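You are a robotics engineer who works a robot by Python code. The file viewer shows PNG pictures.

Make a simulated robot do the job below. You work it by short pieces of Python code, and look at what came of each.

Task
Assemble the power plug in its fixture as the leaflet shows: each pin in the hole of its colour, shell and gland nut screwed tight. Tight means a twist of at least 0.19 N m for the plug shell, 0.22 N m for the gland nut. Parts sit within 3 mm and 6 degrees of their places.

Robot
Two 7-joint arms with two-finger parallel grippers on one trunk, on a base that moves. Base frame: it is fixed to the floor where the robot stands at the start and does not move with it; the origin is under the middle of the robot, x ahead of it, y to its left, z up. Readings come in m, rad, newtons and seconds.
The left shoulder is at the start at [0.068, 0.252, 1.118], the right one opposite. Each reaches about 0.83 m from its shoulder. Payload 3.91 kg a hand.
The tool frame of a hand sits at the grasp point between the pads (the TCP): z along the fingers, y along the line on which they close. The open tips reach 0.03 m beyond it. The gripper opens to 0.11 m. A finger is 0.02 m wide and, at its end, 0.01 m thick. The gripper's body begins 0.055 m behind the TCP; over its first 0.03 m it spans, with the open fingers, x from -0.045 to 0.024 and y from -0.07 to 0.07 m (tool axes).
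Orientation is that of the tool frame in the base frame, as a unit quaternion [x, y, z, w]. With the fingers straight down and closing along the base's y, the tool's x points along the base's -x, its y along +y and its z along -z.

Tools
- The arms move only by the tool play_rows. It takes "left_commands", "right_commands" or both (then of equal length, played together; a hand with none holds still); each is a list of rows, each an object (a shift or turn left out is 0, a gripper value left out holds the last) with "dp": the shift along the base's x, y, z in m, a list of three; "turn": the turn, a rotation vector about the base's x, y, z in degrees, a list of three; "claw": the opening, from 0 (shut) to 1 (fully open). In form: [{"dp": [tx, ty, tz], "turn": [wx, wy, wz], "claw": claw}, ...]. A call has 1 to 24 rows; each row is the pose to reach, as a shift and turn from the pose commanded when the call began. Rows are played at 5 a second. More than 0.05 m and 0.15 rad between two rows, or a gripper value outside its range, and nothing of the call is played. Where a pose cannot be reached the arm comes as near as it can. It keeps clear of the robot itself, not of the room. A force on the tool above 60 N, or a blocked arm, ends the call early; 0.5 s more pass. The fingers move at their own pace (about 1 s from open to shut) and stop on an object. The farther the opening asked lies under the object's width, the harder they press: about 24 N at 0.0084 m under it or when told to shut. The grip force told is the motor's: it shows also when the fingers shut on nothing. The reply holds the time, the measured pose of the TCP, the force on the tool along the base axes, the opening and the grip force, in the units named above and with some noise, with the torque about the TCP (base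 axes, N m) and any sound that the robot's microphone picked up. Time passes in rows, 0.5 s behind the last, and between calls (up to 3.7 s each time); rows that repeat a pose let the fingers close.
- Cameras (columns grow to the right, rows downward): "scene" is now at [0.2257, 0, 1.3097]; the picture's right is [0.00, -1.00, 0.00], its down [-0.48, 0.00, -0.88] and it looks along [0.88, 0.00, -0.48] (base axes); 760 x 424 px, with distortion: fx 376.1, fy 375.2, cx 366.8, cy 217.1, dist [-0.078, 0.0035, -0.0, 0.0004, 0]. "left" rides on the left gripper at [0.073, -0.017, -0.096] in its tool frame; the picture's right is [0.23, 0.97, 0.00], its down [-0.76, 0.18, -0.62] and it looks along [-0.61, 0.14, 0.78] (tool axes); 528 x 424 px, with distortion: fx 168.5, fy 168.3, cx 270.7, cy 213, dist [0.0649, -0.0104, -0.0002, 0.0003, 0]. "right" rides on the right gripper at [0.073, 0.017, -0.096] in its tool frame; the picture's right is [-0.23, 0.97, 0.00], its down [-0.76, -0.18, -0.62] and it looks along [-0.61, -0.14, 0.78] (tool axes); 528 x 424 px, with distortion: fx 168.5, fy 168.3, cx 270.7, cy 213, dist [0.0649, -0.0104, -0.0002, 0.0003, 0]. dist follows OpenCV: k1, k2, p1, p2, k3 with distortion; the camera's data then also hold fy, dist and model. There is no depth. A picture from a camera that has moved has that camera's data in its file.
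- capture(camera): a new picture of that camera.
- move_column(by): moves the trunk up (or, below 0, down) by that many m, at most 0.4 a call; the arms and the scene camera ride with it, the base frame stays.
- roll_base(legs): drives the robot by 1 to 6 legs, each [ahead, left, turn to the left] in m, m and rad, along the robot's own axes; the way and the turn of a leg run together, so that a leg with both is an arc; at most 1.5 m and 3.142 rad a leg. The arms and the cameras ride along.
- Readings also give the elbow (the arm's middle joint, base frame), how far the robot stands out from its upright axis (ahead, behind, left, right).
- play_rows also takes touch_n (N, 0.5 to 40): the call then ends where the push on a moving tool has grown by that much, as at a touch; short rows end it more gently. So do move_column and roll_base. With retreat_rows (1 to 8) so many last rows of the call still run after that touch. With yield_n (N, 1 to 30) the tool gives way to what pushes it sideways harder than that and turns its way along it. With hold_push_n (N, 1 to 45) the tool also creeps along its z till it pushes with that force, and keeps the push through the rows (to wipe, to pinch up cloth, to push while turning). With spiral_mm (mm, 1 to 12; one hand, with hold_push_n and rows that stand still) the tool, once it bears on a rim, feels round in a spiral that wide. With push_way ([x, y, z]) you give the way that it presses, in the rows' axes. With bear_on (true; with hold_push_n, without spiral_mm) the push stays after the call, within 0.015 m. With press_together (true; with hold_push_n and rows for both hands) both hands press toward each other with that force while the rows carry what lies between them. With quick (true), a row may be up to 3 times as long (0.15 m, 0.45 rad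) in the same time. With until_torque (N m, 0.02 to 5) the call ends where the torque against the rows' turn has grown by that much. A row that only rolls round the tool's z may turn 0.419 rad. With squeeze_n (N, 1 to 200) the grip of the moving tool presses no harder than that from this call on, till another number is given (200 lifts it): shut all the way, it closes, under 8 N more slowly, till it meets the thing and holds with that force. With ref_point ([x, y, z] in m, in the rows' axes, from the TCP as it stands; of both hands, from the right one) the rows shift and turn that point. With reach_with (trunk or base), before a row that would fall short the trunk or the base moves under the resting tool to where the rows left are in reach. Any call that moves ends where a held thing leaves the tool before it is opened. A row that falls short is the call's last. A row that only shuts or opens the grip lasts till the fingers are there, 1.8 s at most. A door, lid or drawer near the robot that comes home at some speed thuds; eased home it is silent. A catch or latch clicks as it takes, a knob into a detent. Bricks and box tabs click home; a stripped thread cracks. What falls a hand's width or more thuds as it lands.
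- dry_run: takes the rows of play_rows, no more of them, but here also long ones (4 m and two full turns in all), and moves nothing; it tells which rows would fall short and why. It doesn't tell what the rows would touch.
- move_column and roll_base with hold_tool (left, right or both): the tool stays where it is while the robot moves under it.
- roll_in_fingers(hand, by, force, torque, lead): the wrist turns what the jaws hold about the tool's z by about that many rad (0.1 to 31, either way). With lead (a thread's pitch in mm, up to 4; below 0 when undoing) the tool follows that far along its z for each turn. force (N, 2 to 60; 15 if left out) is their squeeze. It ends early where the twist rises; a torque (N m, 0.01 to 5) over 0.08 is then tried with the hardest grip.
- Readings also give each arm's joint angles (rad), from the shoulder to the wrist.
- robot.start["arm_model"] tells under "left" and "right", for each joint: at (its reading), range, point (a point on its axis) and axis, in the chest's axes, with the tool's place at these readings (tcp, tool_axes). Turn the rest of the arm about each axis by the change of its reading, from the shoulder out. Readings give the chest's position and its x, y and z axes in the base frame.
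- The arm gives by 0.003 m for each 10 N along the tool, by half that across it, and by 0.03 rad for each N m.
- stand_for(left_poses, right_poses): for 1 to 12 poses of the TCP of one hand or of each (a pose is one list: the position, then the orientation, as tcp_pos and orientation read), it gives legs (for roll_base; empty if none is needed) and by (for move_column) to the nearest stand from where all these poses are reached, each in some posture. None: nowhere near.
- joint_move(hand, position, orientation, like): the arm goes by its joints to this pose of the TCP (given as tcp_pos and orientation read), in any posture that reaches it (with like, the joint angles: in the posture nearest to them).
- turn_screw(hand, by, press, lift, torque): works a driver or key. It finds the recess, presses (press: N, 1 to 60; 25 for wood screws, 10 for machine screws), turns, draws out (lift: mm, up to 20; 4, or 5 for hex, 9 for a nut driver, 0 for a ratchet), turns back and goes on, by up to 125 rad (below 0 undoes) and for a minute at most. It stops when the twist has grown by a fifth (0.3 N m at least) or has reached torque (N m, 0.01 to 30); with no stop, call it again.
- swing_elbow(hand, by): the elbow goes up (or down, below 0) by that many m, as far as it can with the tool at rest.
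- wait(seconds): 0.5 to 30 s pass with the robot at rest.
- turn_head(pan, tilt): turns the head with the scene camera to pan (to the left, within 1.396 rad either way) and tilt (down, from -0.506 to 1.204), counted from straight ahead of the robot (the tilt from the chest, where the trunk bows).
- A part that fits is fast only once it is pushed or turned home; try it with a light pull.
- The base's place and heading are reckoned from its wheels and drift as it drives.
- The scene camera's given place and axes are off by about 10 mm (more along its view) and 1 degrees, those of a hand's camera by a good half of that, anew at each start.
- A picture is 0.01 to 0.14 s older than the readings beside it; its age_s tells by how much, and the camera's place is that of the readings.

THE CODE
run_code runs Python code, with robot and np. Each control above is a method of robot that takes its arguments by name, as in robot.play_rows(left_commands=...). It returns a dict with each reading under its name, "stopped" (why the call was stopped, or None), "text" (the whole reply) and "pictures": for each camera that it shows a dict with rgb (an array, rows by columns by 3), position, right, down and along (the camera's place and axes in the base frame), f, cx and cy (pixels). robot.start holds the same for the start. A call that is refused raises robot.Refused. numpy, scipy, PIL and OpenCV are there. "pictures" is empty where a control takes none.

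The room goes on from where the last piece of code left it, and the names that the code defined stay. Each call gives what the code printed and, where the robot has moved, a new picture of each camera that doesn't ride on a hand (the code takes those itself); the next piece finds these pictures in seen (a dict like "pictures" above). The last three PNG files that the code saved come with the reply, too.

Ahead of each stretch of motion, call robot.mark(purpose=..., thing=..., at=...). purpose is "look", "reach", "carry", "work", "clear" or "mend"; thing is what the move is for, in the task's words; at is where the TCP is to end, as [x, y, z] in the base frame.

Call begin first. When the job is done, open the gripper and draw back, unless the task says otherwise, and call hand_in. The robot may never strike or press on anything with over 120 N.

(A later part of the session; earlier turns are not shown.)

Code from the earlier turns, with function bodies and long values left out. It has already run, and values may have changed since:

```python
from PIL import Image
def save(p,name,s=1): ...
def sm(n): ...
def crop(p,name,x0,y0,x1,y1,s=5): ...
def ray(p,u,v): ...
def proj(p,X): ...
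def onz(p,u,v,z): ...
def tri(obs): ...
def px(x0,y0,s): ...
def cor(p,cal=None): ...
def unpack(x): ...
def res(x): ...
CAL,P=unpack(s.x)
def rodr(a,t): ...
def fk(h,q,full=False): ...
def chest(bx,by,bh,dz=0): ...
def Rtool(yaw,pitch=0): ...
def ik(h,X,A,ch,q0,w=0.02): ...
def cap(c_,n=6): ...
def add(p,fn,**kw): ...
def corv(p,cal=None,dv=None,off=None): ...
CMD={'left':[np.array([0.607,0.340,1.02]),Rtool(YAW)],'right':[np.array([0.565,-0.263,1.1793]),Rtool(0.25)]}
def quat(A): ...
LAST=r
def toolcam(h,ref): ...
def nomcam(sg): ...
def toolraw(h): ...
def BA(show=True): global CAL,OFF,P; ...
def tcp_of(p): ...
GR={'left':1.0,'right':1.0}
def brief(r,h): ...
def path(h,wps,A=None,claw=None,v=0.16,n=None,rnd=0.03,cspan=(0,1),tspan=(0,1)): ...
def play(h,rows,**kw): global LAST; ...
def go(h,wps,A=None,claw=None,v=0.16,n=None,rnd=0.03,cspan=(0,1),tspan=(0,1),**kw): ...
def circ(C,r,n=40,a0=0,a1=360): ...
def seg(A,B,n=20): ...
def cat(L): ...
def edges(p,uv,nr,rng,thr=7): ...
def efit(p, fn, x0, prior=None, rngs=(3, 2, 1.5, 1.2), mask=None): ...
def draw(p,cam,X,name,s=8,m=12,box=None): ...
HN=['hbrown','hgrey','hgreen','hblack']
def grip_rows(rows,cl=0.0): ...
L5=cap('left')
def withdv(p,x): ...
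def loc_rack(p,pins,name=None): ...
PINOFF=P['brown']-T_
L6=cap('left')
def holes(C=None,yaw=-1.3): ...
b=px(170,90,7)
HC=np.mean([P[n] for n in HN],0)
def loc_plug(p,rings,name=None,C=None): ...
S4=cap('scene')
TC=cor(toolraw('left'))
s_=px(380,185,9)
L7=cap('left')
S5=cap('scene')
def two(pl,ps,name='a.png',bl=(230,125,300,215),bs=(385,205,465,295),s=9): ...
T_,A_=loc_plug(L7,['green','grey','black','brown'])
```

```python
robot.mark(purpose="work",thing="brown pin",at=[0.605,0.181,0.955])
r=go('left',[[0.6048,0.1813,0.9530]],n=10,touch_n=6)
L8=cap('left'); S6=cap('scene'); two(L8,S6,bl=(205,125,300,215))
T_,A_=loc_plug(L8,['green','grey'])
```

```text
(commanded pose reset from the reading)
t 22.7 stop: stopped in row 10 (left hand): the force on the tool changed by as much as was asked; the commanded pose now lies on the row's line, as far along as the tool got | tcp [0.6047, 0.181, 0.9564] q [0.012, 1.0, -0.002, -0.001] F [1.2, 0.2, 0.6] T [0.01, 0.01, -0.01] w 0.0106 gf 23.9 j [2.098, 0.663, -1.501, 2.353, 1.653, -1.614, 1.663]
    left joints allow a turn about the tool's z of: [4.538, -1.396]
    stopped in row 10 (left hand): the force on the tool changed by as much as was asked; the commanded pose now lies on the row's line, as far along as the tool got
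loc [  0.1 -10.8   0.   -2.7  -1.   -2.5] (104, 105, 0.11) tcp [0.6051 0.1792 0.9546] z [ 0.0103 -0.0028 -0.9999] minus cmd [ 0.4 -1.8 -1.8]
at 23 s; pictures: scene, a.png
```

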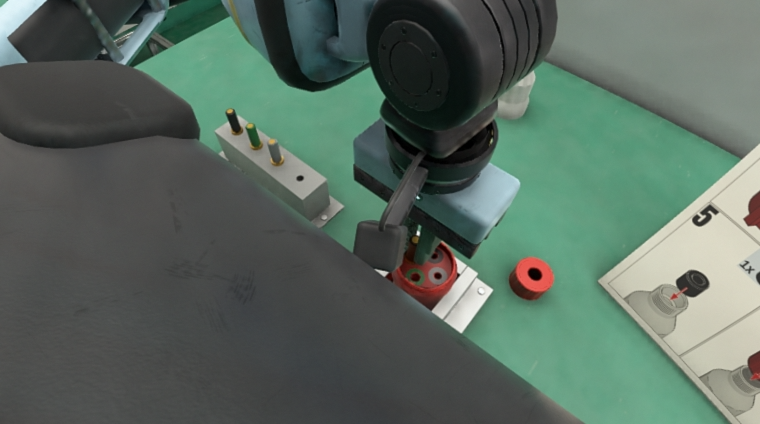

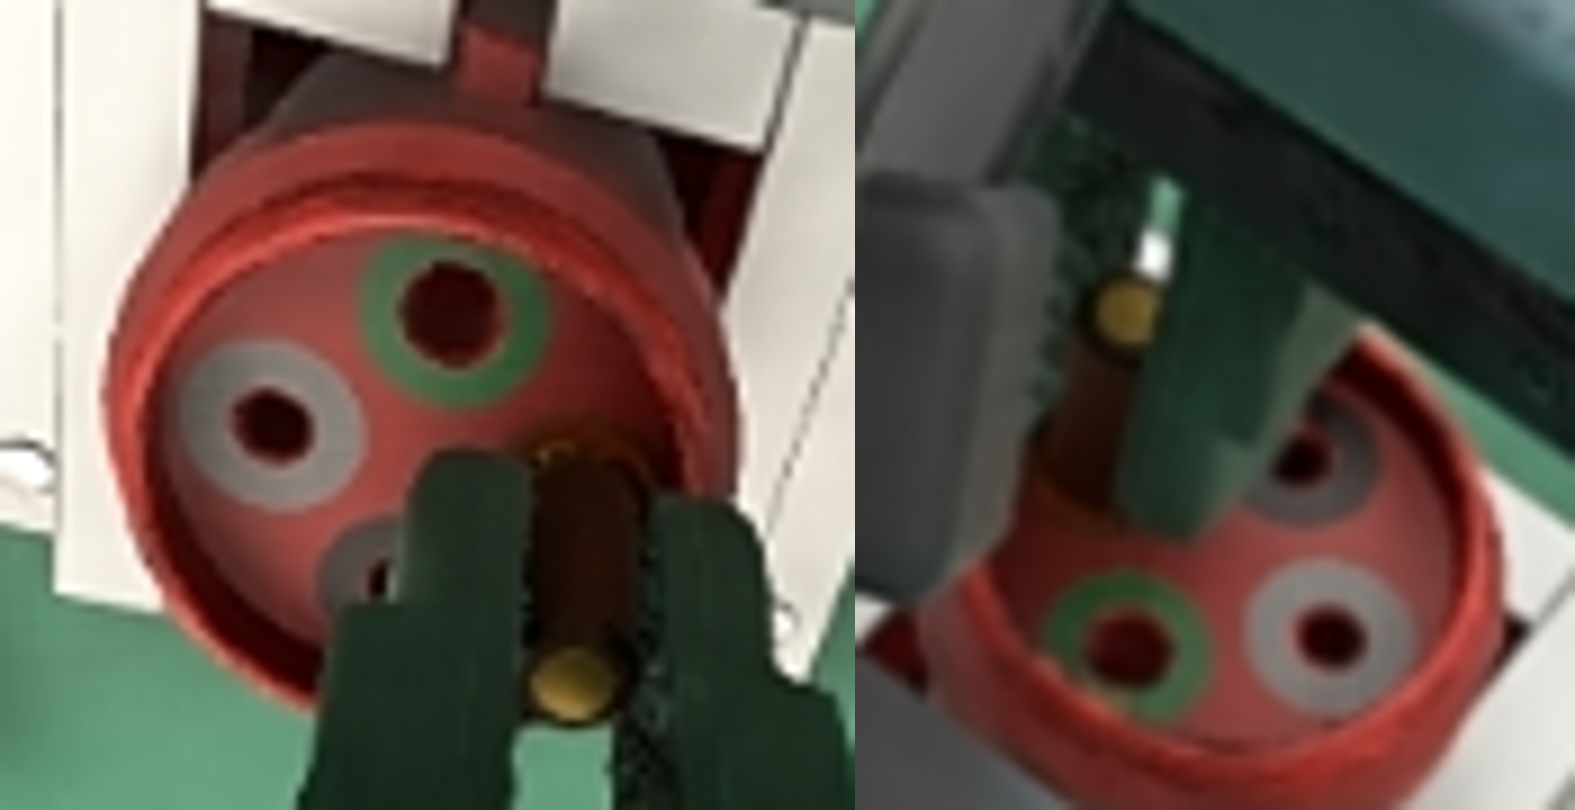

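```python
def _loc(p,X,Tn,name=None,s=5,mask=None):
    x,i=efit(p,lambda x:(corv(p,dv=np.r_[0,0,0,x]),X,Tn),np.array([0.0005,0,-0.0015]),mask=mask); p['dv']=np.r_[0,0,0,x]
    if name: draw(p,corv(p),X,name,s)
    if p['cam']=='scene': print('loc',np.round(x*1000,1),i); return
    T_,A_=tcp_of(p); print('loc',np.round(x*1000,1),i,'tcp',T_,'z',A_[:,2],'minus cmd',np.round((T_-CMD[p['cam']][0])*1000,1)); return T_,A_
def loc_plug(p,rings,name=None):
    H=holes(); cv=[seg(P['fixNL'],P['fixFL'],15),seg(P['fixNL'],P['fixNR'],15),seg(P['fixNR'],P['fixFR'],15),seg(P['ftNR'],P['ftNL'],15)]
    for n in rings: cv+=[circ(H[n],0.00905,30) if n!='green' else circ(H[n],0.00905,18,-100,100)]
    return _loc(p,*cat(cv),name)
def loc_rack(p,pins,name=None):
    return _loc(p,*cat([seg(P['rtNR'],P['rtNL'],40),seg(P['rackNR'],P['rackFR'],12),seg(P['rackNR'],P['rackNL'],20),seg(P['rtNL'],P['rtFL'],12),seg(P['fixNL'],P['fixFL'],15),seg(P['fixNL'],P['fixNR'],15)]+[circ(P[n],0.0036,16) for n in pins]),name,3)
loc_plug(L8,['green','grey']); loc_rack(L5,['brown','grey','green','black'])
def release(h,cl): 
    GR[h]=cl; return [{'dp':[0,0,0],'claw':cl}]
robot.mark(purpose="clear",thing="brown pin",at=[0.605,0.181,0.956])
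play('left',release('left',0.19))
robot.mark(purpose="reach",thing="grey pin",at=[0.609,0.384,0.947])
X=CMD['left'][0]; G=P['grey']+[-0.001,0.0015,0]
go('left',[[X[0],X[1],1.005],[G[0],G[1],0.995],[G[0],G[1],0.975]],claw=0.24,cspan=(0.3,0.6),rnd=[0.025,0.018])
Lx=cap('left'); T_,A_=loc_rack(Lx,['grey','green','black'],'a.png'); print(P['grey']-T_)
```

```text
loc [-0.5 -1.1 -2.6] (107, 108, 0.18) tcp [0.6062 0.1791 0.9537] z [-0.0005 -0.0029 -1.    ] minus cmd [ 1.5 -1.9 -2.7]
loc [ 0.9  0.  -1.5] (170, 178, 0.19) tcp [0.6096 0.3429 0.9456] z [-0.0013 -0.0029 -1.    ] minus cmd [  4.9 161.9 -10.8]
t 23.2 stop: None | tcp [0.6047, 0.181, 0.9564] q [0.012, 1.0, -0.002, -0.001] F [-0.7, -0.7, 0.0] T [-0.02, -0.03, 0.05] w 0.0208 gf 0.0 j [2.098, 0.663, -1.501, 2.353, 1.653, -1.614, 1.663]
    left_mean force: [-0.18, -0.26, 0.29]
    right_mean force: [-0.06, -0.1, -0.17]
    left joints allow a turn about the tool's z of: [4.538, -1.396]
t 26.1 stop: None | tcp [0.6082, 0.3851, 0.974] q [0.013, 1.0, 0.002, 0.001] F [0.0, 0.7, -0.1] T [0.03, 0.0, 0.0] w 0.0267 gf 0.2 j [2.058, 1.372, -1.388, 2.389, 1.698, -1.696, 0.997]
    left joints allow a turn about the tool's z of: [4.014, -1.92]
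a.png origin 0 0 scale 3
loc [-0.7  0.  -0.9] (155, 162, 0.2) tcp [0.6094 0.383  0.9736] z [ 0.0012  0.0025 -1.    ] minus cmd [ 0.8 -1.2 -1.4]
[ 0.0002 -0.0003 -0.0365]
at 26 s; pictures: scene, a.png
```

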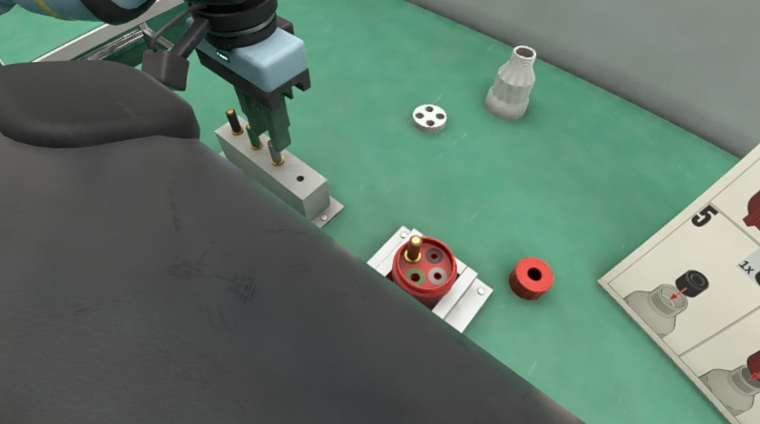

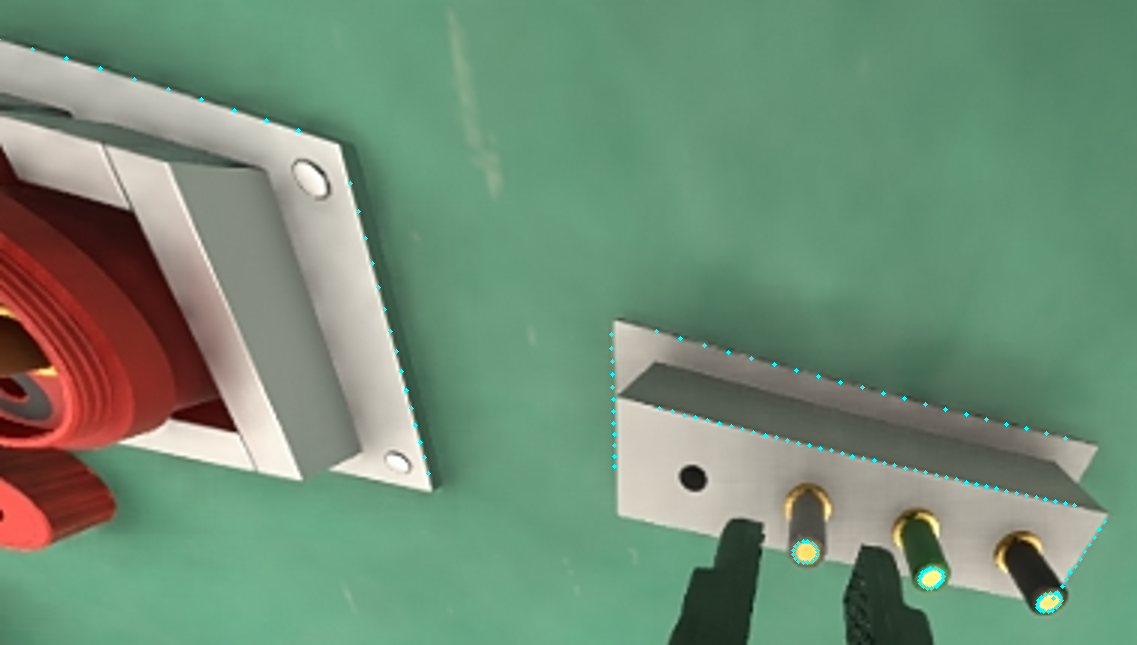

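```python
TC=cor(toolraw('left'))
def take_pin(name,left,xoff,T_):
    d_=P[name]-T_+[xoff,0,0.0088]
    play('left',grip_rows(path('left',[CMD['left'][0]+d_],n=4)))
    p=cap('left'); T_,A_=loc_rack(p,left); off=A_.T@(P[name]-T_); print('pin top in tool',off); return off,p
def carry_pin(name,off,rings):
    H=holes()[name]; A=CMD['left'][1]; E=H-A@np.array([off[0],0,0])+[-0.0014,0.002,0]; X=CMD['left'][0]
    robot.mark(purpose="carry",thing=name+" pin",at=[round(E[0],3),round(E[1],3),0.955])
    go('left',[[X[0],X[1],1.052],[E[0],E[1],1.056],[E[0],E[1],1.006]],rnd=[0.04,0.012],v=0.15)
    p=cap('left'); s=cap('scene'); two(p,s,bl=(220,115,315,215),bs=(385,205,475,305),s=8)
    T_,A_=loc_plug(p,rings); er=H-(T_+A_@[off[0],0,off[2]+0.0772]); print('hole - tip',er); return er,p,s
off,pg=take_pin('grey',['grey','green','black'],0,T_)
assert 0.009<LAST['left_gripper_width']<0.013
er,pl,ps=carry_pin('grey',off,['green','grey','black'])
```

```text
t 27.7 stop: None | tcp [0.6091, 0.3842, 0.9476] q [0.013, 1.0, 0.002, 0.0] F [0.5, 0.3, 1.1] T [-0.02, 0.01, 0.01] w 0.0108 gf 23.8 j [1.991, 1.381, -1.422, 2.4, 1.618, -1.637, 0.991]
    left joints allow a turn about the tool's z of: [3.84, -1.92]
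loc [-0.1 -1.1 -1.7] (142, 162, 0.2) tcp [0.6097 0.3833 0.9457] z [-0.0006  0.0026 -1.    ] minus cmd [ 1.  -0.6 -1.6]
pin top in tool [ 0.0001 -0.0006  0.0086]
t 31.5 stop: None | tcp [0.6025, 0.1504, 1.0055] q [0.013, 1.0, 0.002, 0.0] F [-0.3, 0.3, -0.7] T [-0.01, 0.0, -0.02] w 0.0108 gf 23.6 j [2.225, 0.548, -1.452, 2.276, 1.808, -1.637, 1.716]
    left joints allow a turn about the tool's z of: [4.712, -1.571]
loc [ 0.1 -1.  -1.4] (129, 138, 0.2) tcp [0.6046 0.1488 1.0034] z [-0.0016  0.0027 -1.    ] minus cmd [ 1.3 -1.2 -2.6]
hole - tip [ 0.0002 -0.001  -0.0068]
at 32 s; pictures: scene, a.png
```

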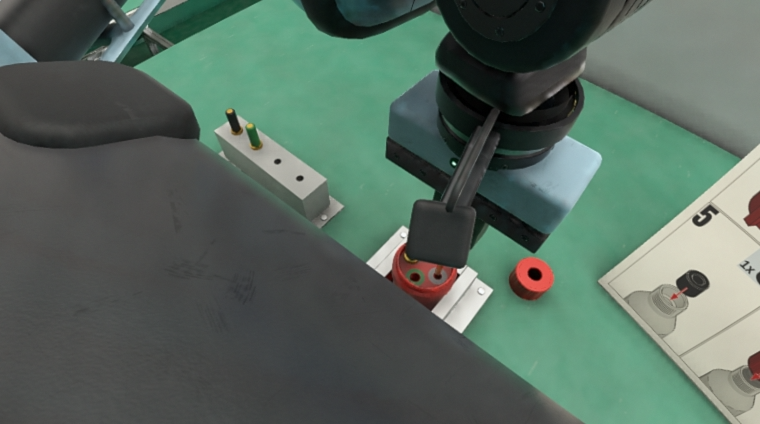

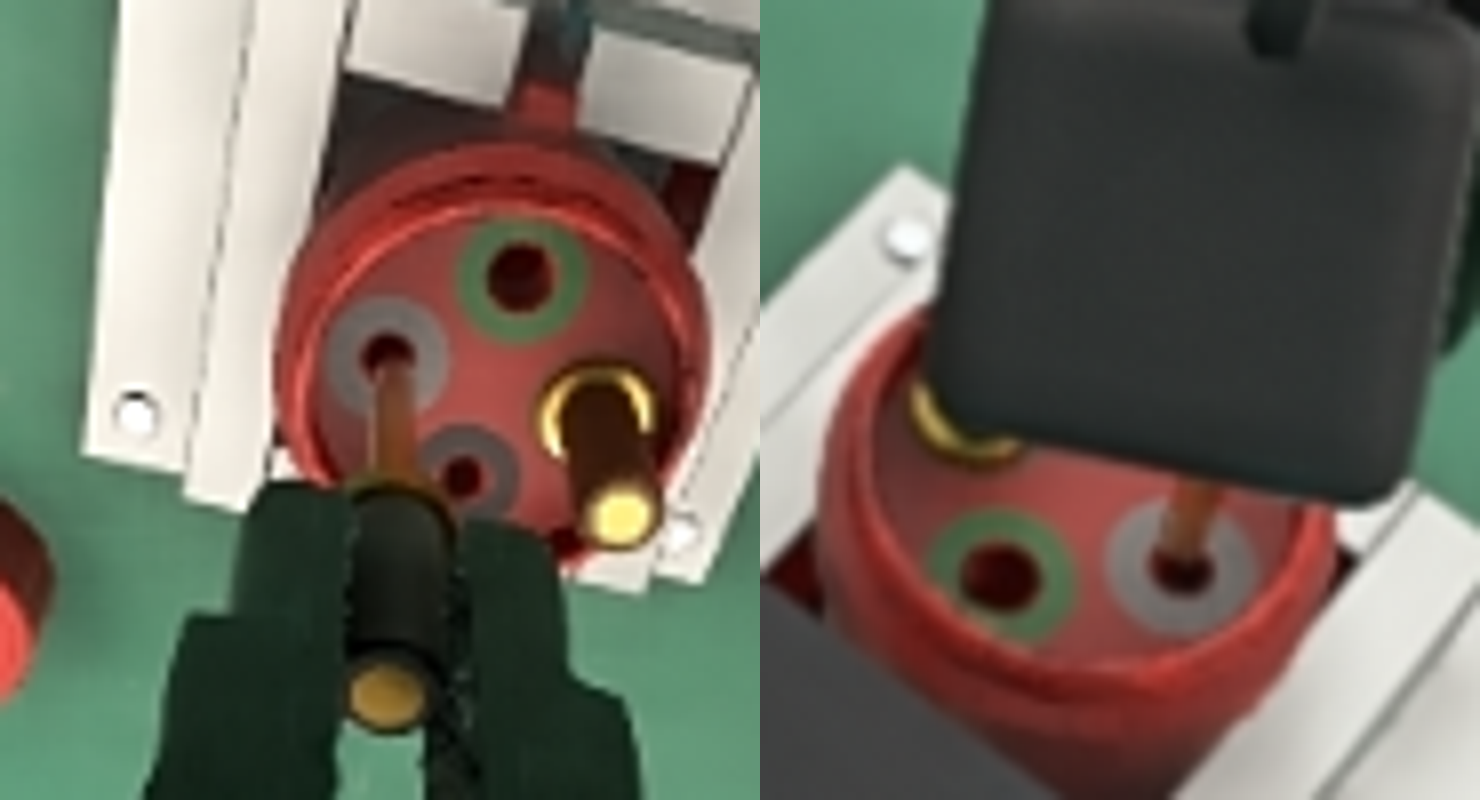

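```python
def insert_pin(name,er,rings):
    X=CMD['left'][0]; dz=er[2]-0.0427-0.0025
    robot.mark(purpose="work",thing=name+" pin",at=np.round(X+[er[0],er[1],dz+0.0025],4).tolist())
    rows=[{'dp':[er[0],er[1],z]} for z in np.r_[-0.002,np.linspace(-0.002,dz,11)[1:]]]
    r=play('left',rows,touch_n=6)
    p=cap('left'); s=cap('scene'); two(p,s,bl=(205,115,325,225),bs=(385,205,475,305),s=7)
    T_,A_=loc_plug(p,rings); print('pin top z',(T_+A_@off)[2],'expected',HC[2]+0.0345)
    CMD['left'][0][:2]=X[:2]+er[:2]
insert_pin('grey',er,['green'])
```

```text
(commanded pose reset from the reading)
t 34.5 stop: stopped in row 11 (left hand): the force on the tool changed by as much as was asked; the commanded pose now lies on the row's line, as far along as the tool got | tcp [0.6034, 0.1496, 0.9554] q [0.012, 1.0, 0.002, 0.001] F [0.4, 0.2, 0.4] T [0.01, 0.02, 0.02] w 0.0108 gf 23.7 j [2.131, 0.548, -1.534, 2.304, 1.662, -1.59, 1.73]
    left joints allow a turn about the tool's z of: [4.712, -1.222]
    stopped in row 11 (left hand): the force on the tool changed by as much as was asked; the commanded pose now lies on the row's line, as far along as the tool got
loc [ 1.1 -0.6 -2.4] (77, 78, 0.11) tcp [0.6045 0.1472 0.9549] z [ 0.0005  0.0043 -1.    ] minus cmd [ 1.1 -2.4 -0.5]
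pin top z 0.9462712790276635 expected 0.9452996084167524
at 35 s; pictures: scene, a.png
```

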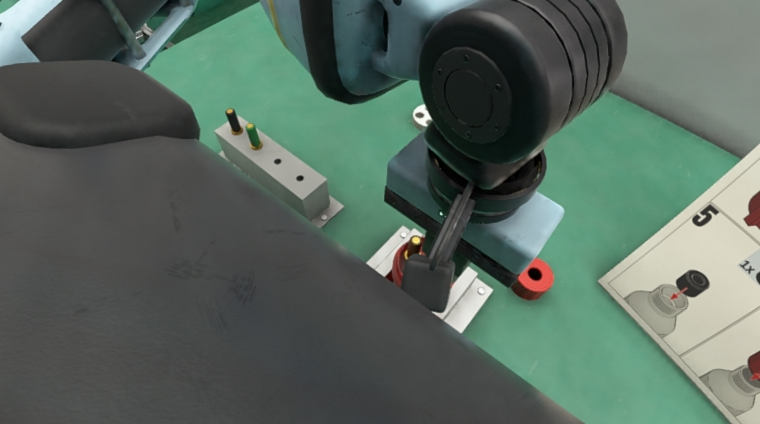

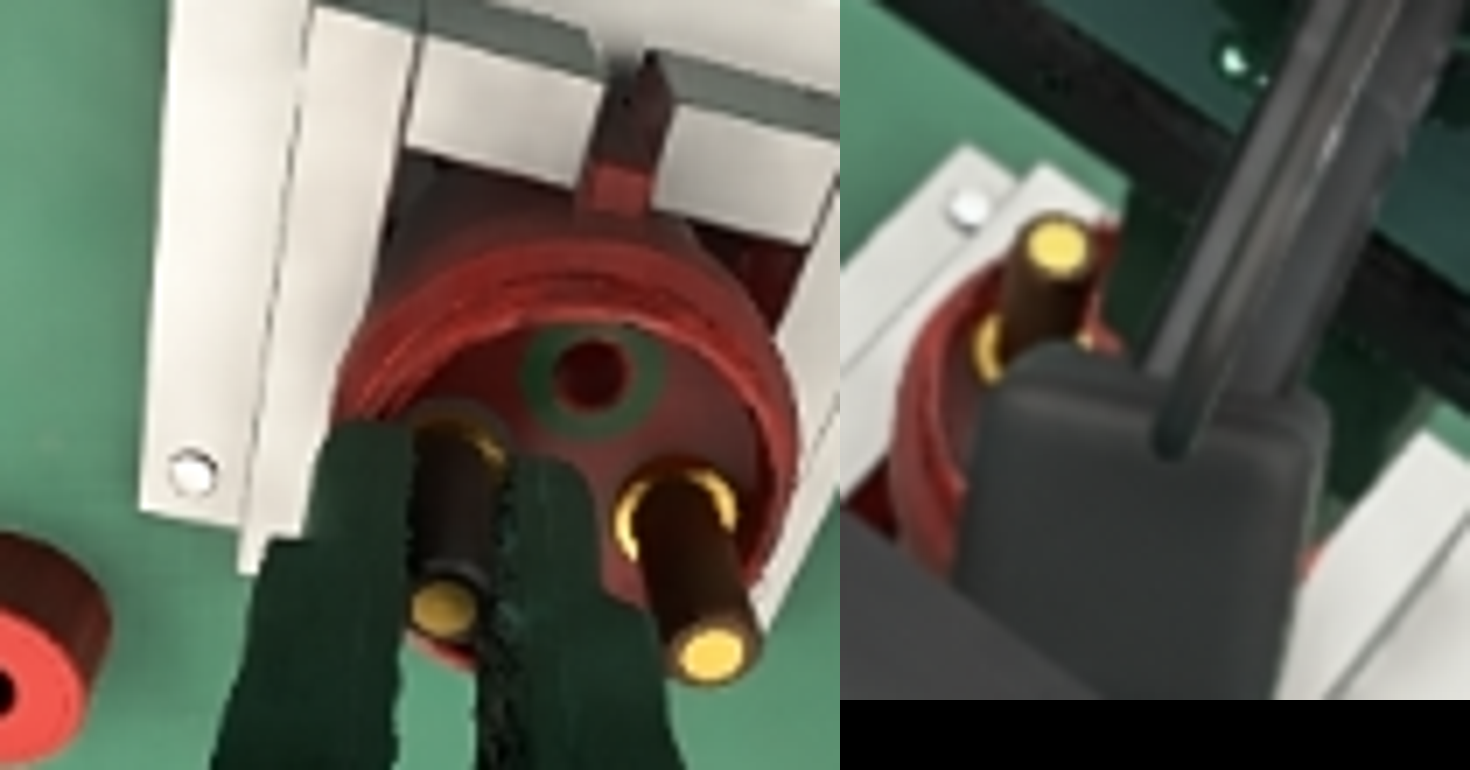

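```python
def next_pin(prev,name,left,xoff):
    X=CMD['left'][0]; G=P[name]+[-0.001+xoff,0.001,0]
    robot.mark(purpose="clear",thing=prev+" pin",at=np.round(X,3).tolist())
    play('left',release('left',0.175))
    robot.mark(purpose="reach",thing=name+" pin",at=[round(G[0],3),round(G[1],3),0.947])
    go('left',[[X[0],X[1],1.008],[G[0],G[1],0.995],[G[0],G[1],0.975]],claw=0.24,cspan=(0.35,0.6),rnd=[0.025,0.018])
    p=cap('left'); T_,A_=loc_rack(p,left); print(P[name]-T_); return T_
T_=next_pin('grey','black',['green','black'],0.0035)
assert np.abs((P['black']-T_)[:2]+[0.0035,0]).max()<0.002
off,pg=take_pin('black',['green','black'],0.0035,T_)
assert 0.009<LAST['left_gripper_width']<0.013
er,pl,ps=carry_pin('black',off,['green','black'])
```

```text
t 35.1 stop: None | tcp [0.6034, 0.1495, 0.9553] q [0.013, 1.0, 0.002, 0.001] F [-0.6, 0.1, -0.3] T [-0.01, 0.01, 0.0] w 0.0194 gf 0.1 j [2.131, 0.548, -1.534, 2.304, 1.662, -1.59, 1.73]
    left_mean force: [-0.12, 0.0, 0.12]
    right_mean force: [0.06, 0.0, -0.39]
    left joints allow a turn about the tool's z of: [4.712, -1.222]
t 38.9 stop: None | tcp [0.6136, 0.464, 0.9753] q [0.013, 1.0, 0.001, 0.0] F [-0.2, 0.4, -0.1] T [0.02, 0.01, -0.02] w 0.0272 gf 0.2 j [2.033, 1.557, -1.374, 2.264, 1.676, -1.698, 0.684]
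    left joints allow a turn about the tool's z of: [3.665, -2.269]
loc [-0.6 -1.6 -1.6] (120, 146, 0.17) tcp [0.6151 0.4614 0.9729] z [-0.002   0.0026 -1.    ] minus cmd [ 0.9 -2.  -2.1]
[-0.0034  0.001  -0.0357]
t 40.8 stop: None | tcp [0.6135, 0.4648, 0.949] q [0.012, 1.0, 0.001, 0.0] F [1.0, -0.8, -0.6] T [-0.02, 0.01, 0.0] w 0.0105 gf 24.3 j [1.976, 1.569, -1.408, 2.276, 1.616, -1.627, 0.677]
    left joints allow a turn about the tool's z of: [3.665, -2.269]
loc [ 1.  -1.6 -1.7] (112, 146, 0.21) tcp [0.6144 0.4625 0.9473] z [-0.0005  0.002  -1.    ] minus cmd [ 0.  -1.9 -0.8]
pin top in tool [ 0.0026 -0.0002  0.0102]
t 45.2 stop: None | tcp [0.6218, 0.1666, 1.0058] q [0.012, 1.0, 0.001, 0.001] F [0.2, 0.3, -0.5] T [0.02, 0.01, -0.03] w 0.0105 gf 24.1 j [2.217, 0.604, -1.45, 2.244, 1.794, -1.655, 1.628]
    left joints allow a turn about the tool's z of: [4.538, -1.396]
loc [-0.8 -1.9 -2.5] (104, 108, 0.16) tcp [0.6231 0.1648 1.0039] z [ 0.0023  0.0011 -1.    ] minus cmd [ 1.4 -0.3 -2.1]
hole - tip [-0.0002 -0.0018 -0.0058]
at 45 s; pictures: scene, a.png
```

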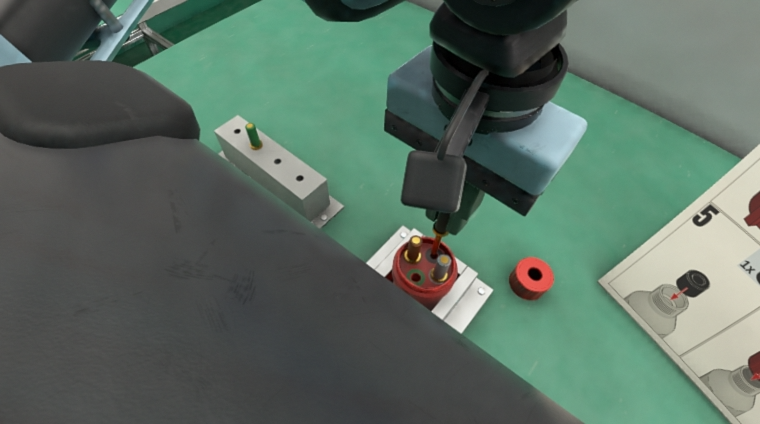

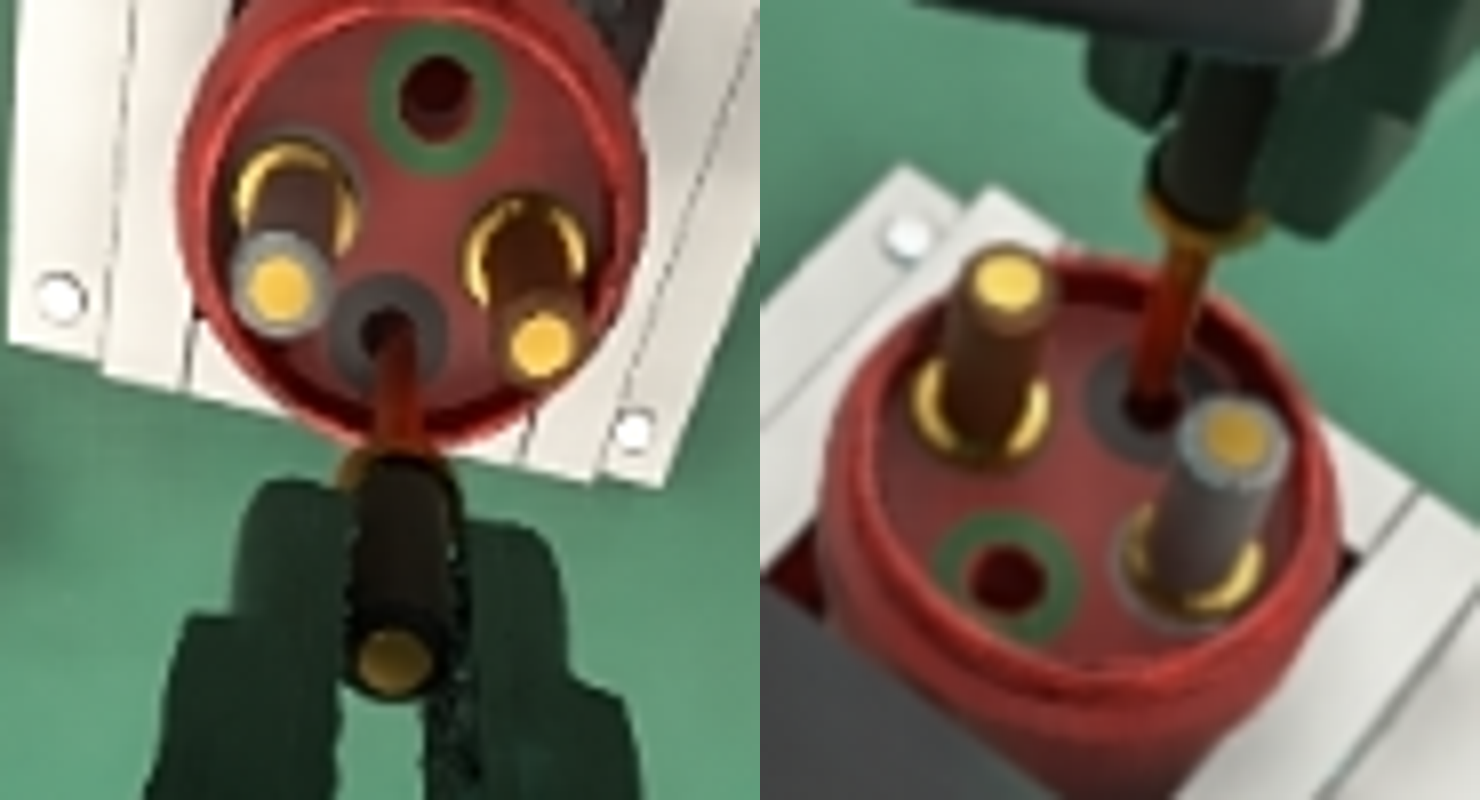

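```python
l_=px(220,115,8); s_=px(385,205,8)
loc_plug(ps,['green','black'])
print('top',onz(TC,*l_(395,660),off[2]),'tip',onz(TC,*l_(398,338),off[2]+0.0772))
T_,A_=tcp_of(pl)
def pinpts(T_,A_,off,r=0.003):
    return np.vstack([circ(T_+A_@[off[0],0,off[2]+dz],rr,16)[0] for dz,rr in[(0,0.0036),(0.0772,r)]]+[circ(holes()[n],0.00905,20)[0] for n in('black','green')])
draw(pl,corv(pl),pinpts(T_,A_,off),'a.png',12); draw(ps,corv(ps),pinpts(T_,A_,off),'b.png',12)
```

```text
loc [ 0.6 -0.1 -1.7] (57, 108, 0.1)
top [ 0.0031 -0.0002  0.0102] tip [ 0.005  -0.0005  0.0874]
a.png origin 247 104 scale 12
b.png origin 393 192 scale 12
at 45 s; pictures: a.png, b.png
```

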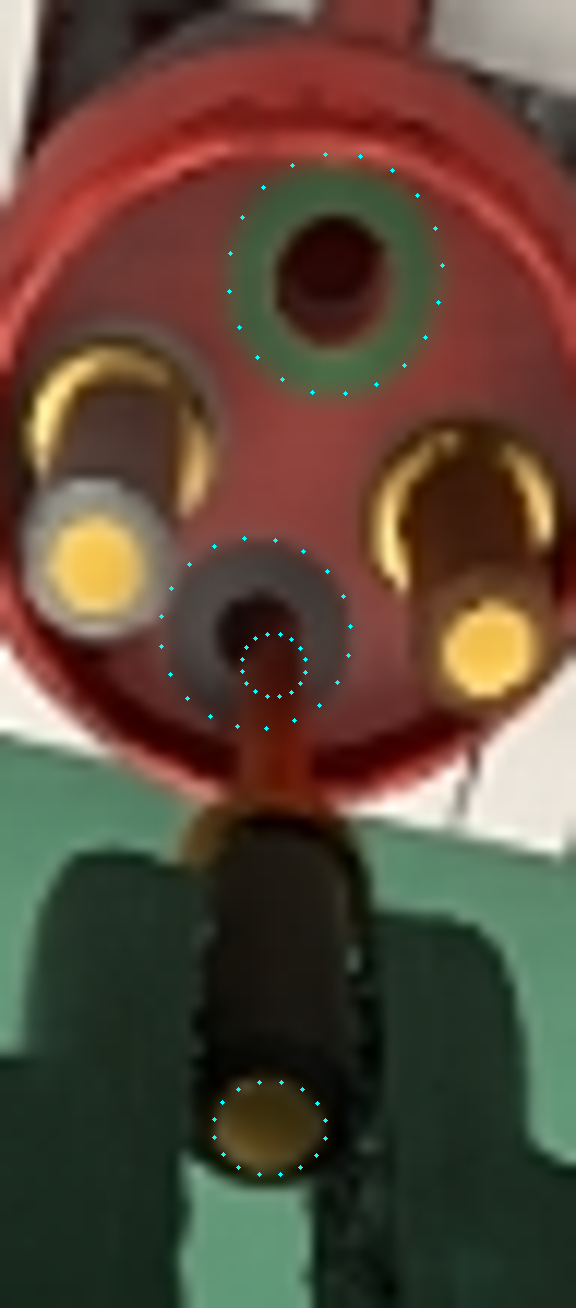

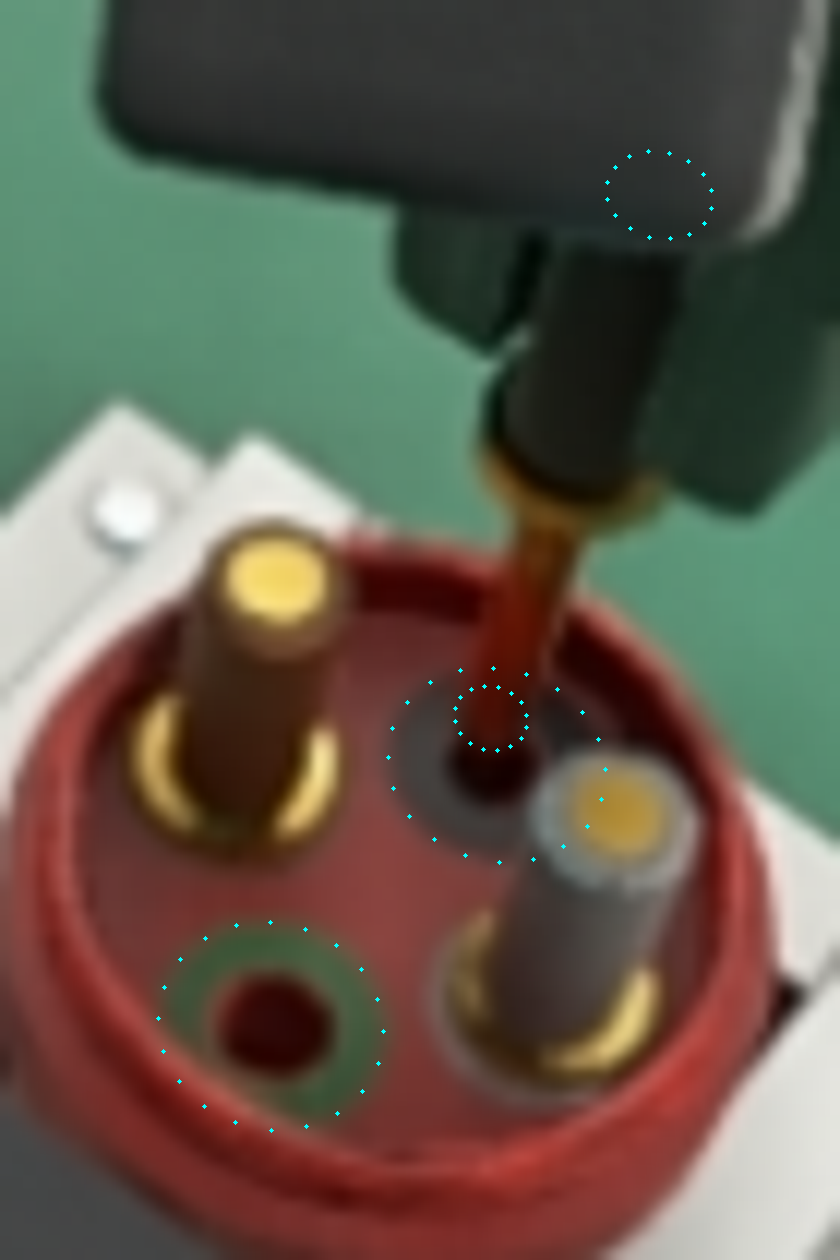

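```python
er[:2]=[-0.0002,-0.0016]
insert_pin('black',er,['green'])
```

```text
(commanded pose reset from the reading)
t 48.2 stop: stopped in row 11 (left hand): the force on the tool changed by as much as was asked; the commanded pose now lies on the row's line, as far along as the tool got | tcp [0.6208, 0.1647, 0.9579] q [0.012, 1.0, 0.0, 0.0] F [0.8, -0.3, 0.0] T [0.0, -0.03, -0.04] w 0.0105 gf 24.3 j [2.119, 0.604, -1.52, 2.272, 1.656, -1.604, 1.641]
    left joints allow a turn about the tool's z of: [4.538, -1.396]
    stopped in row 11 (left hand): the force on the tool changed by as much as was asked; the commanded pose now lies on the row's line, as far along as the tool got
loc [-0.  -1.8 -0.7] (74, 78, 0.1) tcp [0.6231 0.1626 0.9569] z [ 0.0003  0.0014 -1.    ] minus cmd [ 2.3 -2.1 -1. ]
pin top z 0.9467541260325333 expected 0.9452996084167524
at 48 s; pictures: scene, a.png
```

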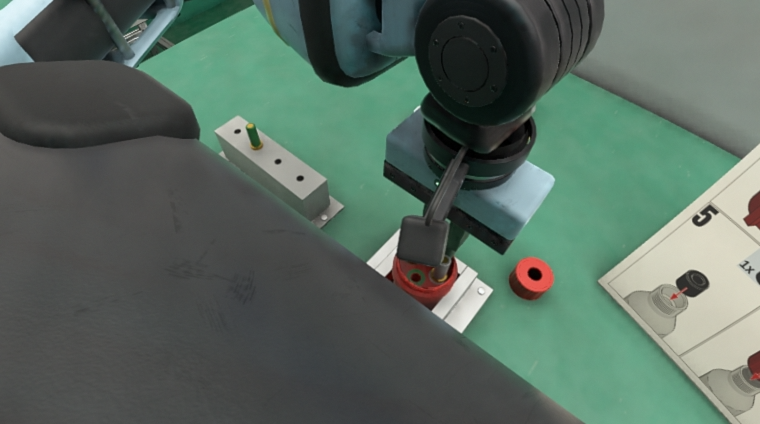

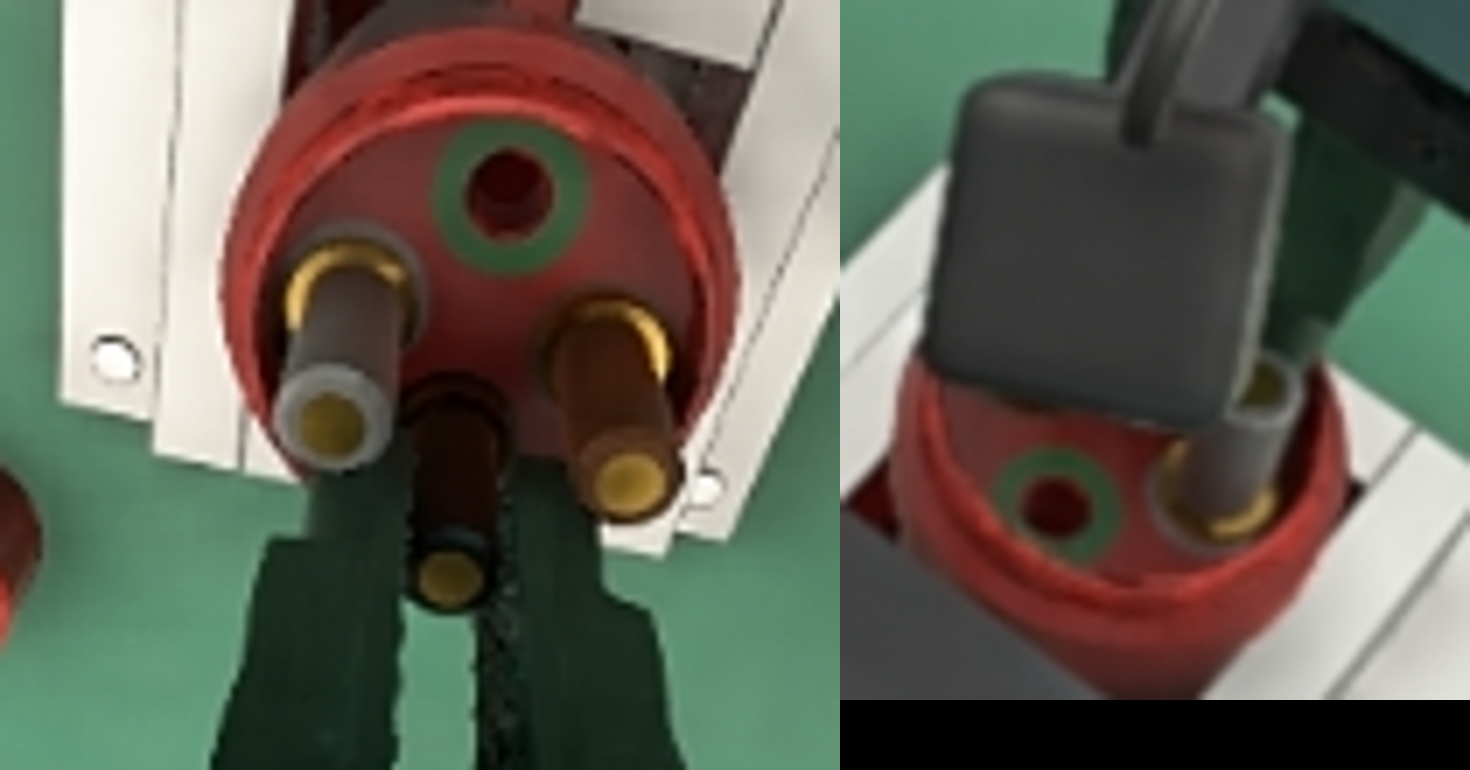

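```python
T_=next_pin('black','green',['green'],-0.0032)
assert np.abs((P['green']-T_)[:2]+[-0.0032,0]).max()<0.002
off,pg=take_pin('green',['green'],-0.0032,T_)
assert 0.009<LAST['left_gripper_width']<0.014
H=holes()['green']; E=H-CMD['left'][1]@np.array([off[0],0,0])+[-0.0014,0.0012,0]; X=CMD['left'][0]
rows=path('left',[[X[0],X[1],1.056],[E[0],E[1],1.06],[E[0],E[1],1.011]],rnd=[0.04,0.012],v=0.15)
t=robot.dry_run(left_commands=rows)['text']; print(t)
if 'every row' in t:
    robot.mark(purpose="carry",thing="green pin",at=[round(E[0],3),round(E[1],3),0.955])
    play('left',rows)
    pl=cap('left'); ps=cap('scene'); T_,A_=loc_plug(pl,['green']); er=H-(T_+A_@[off[0],0,off[2]+0.0772]); print(er)
    draw(pl,corv(pl),pinpts(T_,A_,off,0.004),'a.png',9,box=(225,125,315,215))
```

```text
t 48.8 stop: None | tcp [0.6208, 0.1647, 0.9578] q [0.012, 1.0, 0.0, 0.0] F [-0.8, -0.1, 0.4] T [-0.01, 0.04, -0.01] w 0.0197 gf 0.1 j [2.119, 0.604, -1.522, 2.272, 1.656, -1.604, 1.641]
    left_mean force: [0.24, 0.02, -0.02]
    right_mean force: [0.07, 0.33, 0.22]
    left joints allow a turn about the tool's z of: [4.538, -1.396]
t 52.1 stop: None | tcp [0.6066, 0.424, 0.9755] q [0.014, 1.0, -0.002, 0.001] F [0.9, 0.3, 0.7] T [0.0, 0.01, 0.0] w 0.0259 gf 0.1 j [2.068, 1.492, -1.391, 2.353, 1.7, -1.695, 0.836]
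    left joints allow a turn about the tool's z of: [3.84, -2.094]
loc [-0.5 -0.5 -1.2] (110, 130, 0.11) tcp [0.6068 0.4224 0.9737] z [-0.     -0.0031 -1.    ] minus cmd [ 0.5 -1.2 -1.3]
[ 0.0037  0.0002 -0.0366]
t 53.8 stop: None | tcp [0.6063, 0.4244, 0.9469] q [0.013, 1.0, -0.002, 0.001] F [-0.3, 0.3, 0.1] T [-0.01, 0.05, -0.02] w 0.0108 gf 24.2 j [2.005, 1.501, -1.428, 2.36, 1.627, -1.627, 0.829]
    left joints allow a turn about the tool's z of: [3.84, -2.094]
loc [-0.4 -1.4 -3. ] (105, 130, 0.1) tcp [0.6077 0.4231 0.9461] z [ 0.0014 -0.0047 -1.    ] minus cmd [ 0.8 -0.8 -1.1]
pin top in tool [-0.0029 -0.0004  0.009 ]
every row is in reach
t 58.0 stop: None | tcp [0.5847, 0.1654, 1.0105] q [0.014, 1.0, 0.0, 0.0] F [1.1, -0.9, -0.9] T [0.02, -0.03, 0.03] w 0.0108 gf 24.2 j [2.251, 0.6, -1.442, 2.353, 1.845, -1.627, 1.742]
    left joints allow a turn about the tool's z of: [4.712, -1.396]
loc [ 0.1 -0.6 -0.8] (76, 78, 0.12) tcp [0.5862 0.1641 1.0108] z [ 0.0015 -0.0017 -1.    ] minus cmd [ 1.2 -1.1 -0.2]
[ 0.0001  0.     -0.0138]
a.png origin 225 125 scale 9
at 58 s; pictures: scene, a.png
```

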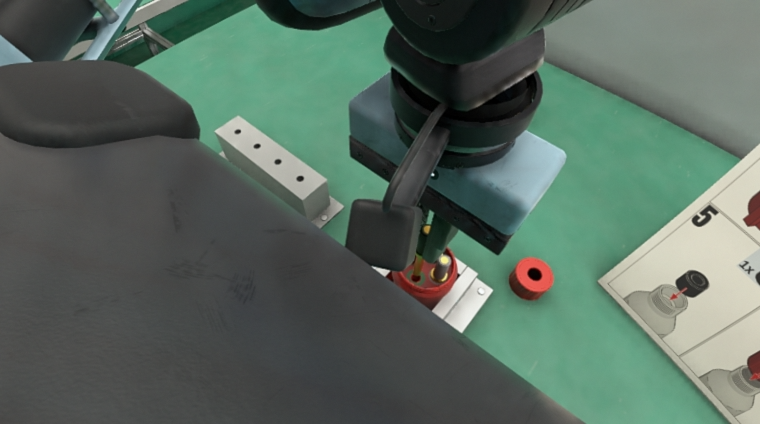

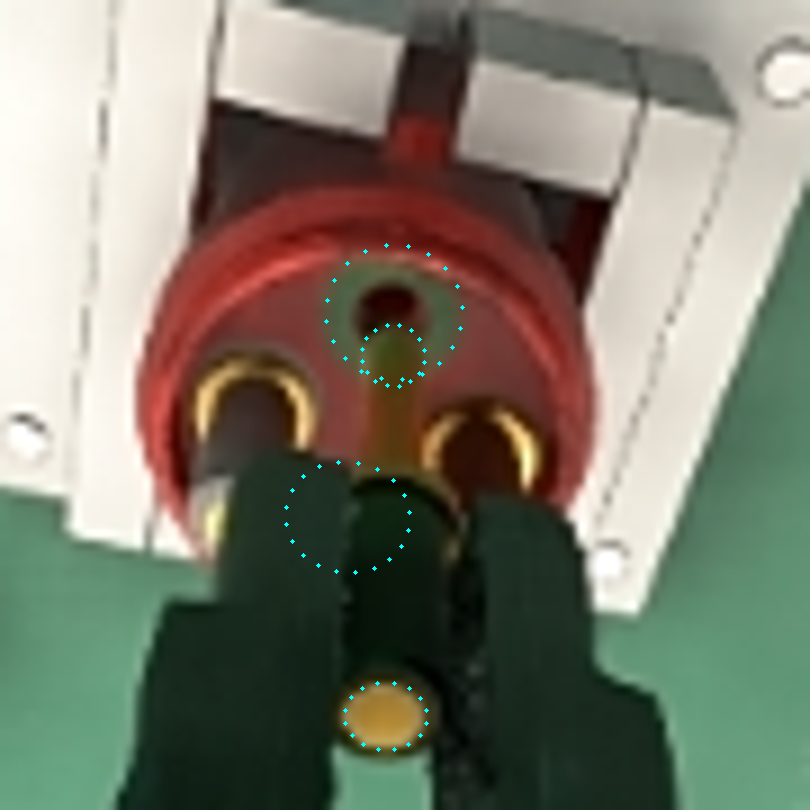

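```python
for v in (L6,L7,pl):
    x,i=efit(v,lambda x:(corv(v),*cat([circ([x[0],x[1],H[2]],0.0044,20,90,270),circ([x[0],x[1],H[2]],0.00905,10,40,120),circ([x[0],x[1],H[2]],0.00905,10,240,320)])),H[:2],rngs=(1.5,1,1)); print((x-H[:2])*1000,i)
    x,i=efit(v,lambda x:(corv(v),*circ([x[0],x[1],0.905],x[2],50,70,300)),[*HC[:2],0.032],rngs=(2.5,1.5,1)); print('   body',(x-[*HC[:2],0])*1000,i)
loc_plug(ps,['green']); draw(ps,corv(ps),pinpts(T_,A_,off,0.004),'b.png',12)
```

```text
[ 0.0251 -0.0782] (40, 40, 0.09)
   body [ 1.7776 -0.106  32.6894] (47, 50, 0.11)
[-0.1382  0.0494] (40, 40, 0.09)
   body [ 2.0005 -0.1012 32.7616] (46, 50, 0.11)
[ 0.4466 -0.3461] (39, 40, 0.11)
   body [ 3.2649  0.0613 32.8823] (46, 50, 0.1)
loc [-0.  -0.1 -0.8] (24, 78, 0.09)
b.png origin 394 213 scale 12
at 58 s; pictures: b.png
```

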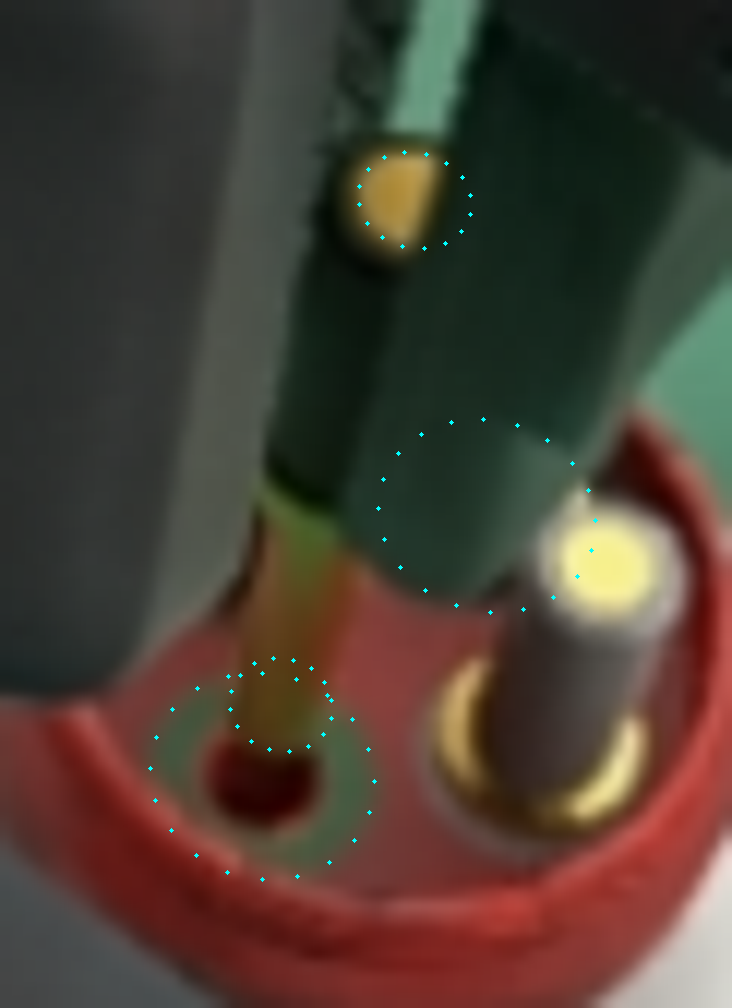

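```python
er=np.array([0.0003,-0.0004,-0.0126])
insert_pin('green',er,[])
```

```text
(commanded pose reset from the reading)
t 61.2 stop: stopped in row 11 (left hand): the force on the tool changed by as much as was asked; the commanded pose now lies on the row's line, as far along as the tool got | tcp [0.5841, 0.1657, 0.9564] q [0.014, 1.0, 0.0, 0.001] F [0.2, -1.2, -0.6] T [-0.02, 0.0, -0.03] w 0.0108 gf 24.0 j [2.157, 0.6, -1.553, 2.389, 1.672, -1.564, 1.758]
    left joints allow a turn about the tool's z of: [4.712, -1.222]
    stopped in row 11 (left hand): the force on the tool changed by as much as was asked; the commanded pose now lies on the row's line, as far along as the tool got
loc [ 0.4 -0.9 -0.6] (59, 60, 0.1) tcp [0.5863 0.1632 0.9557] z [ 0.0015  0.0009 -1.    ] minus cmd [ 2.2 -2.5 -0.7]
pin top z 0.9466660824329124 expected 0.9452996084167524
at 61 s; pictures: scene, a.png
```

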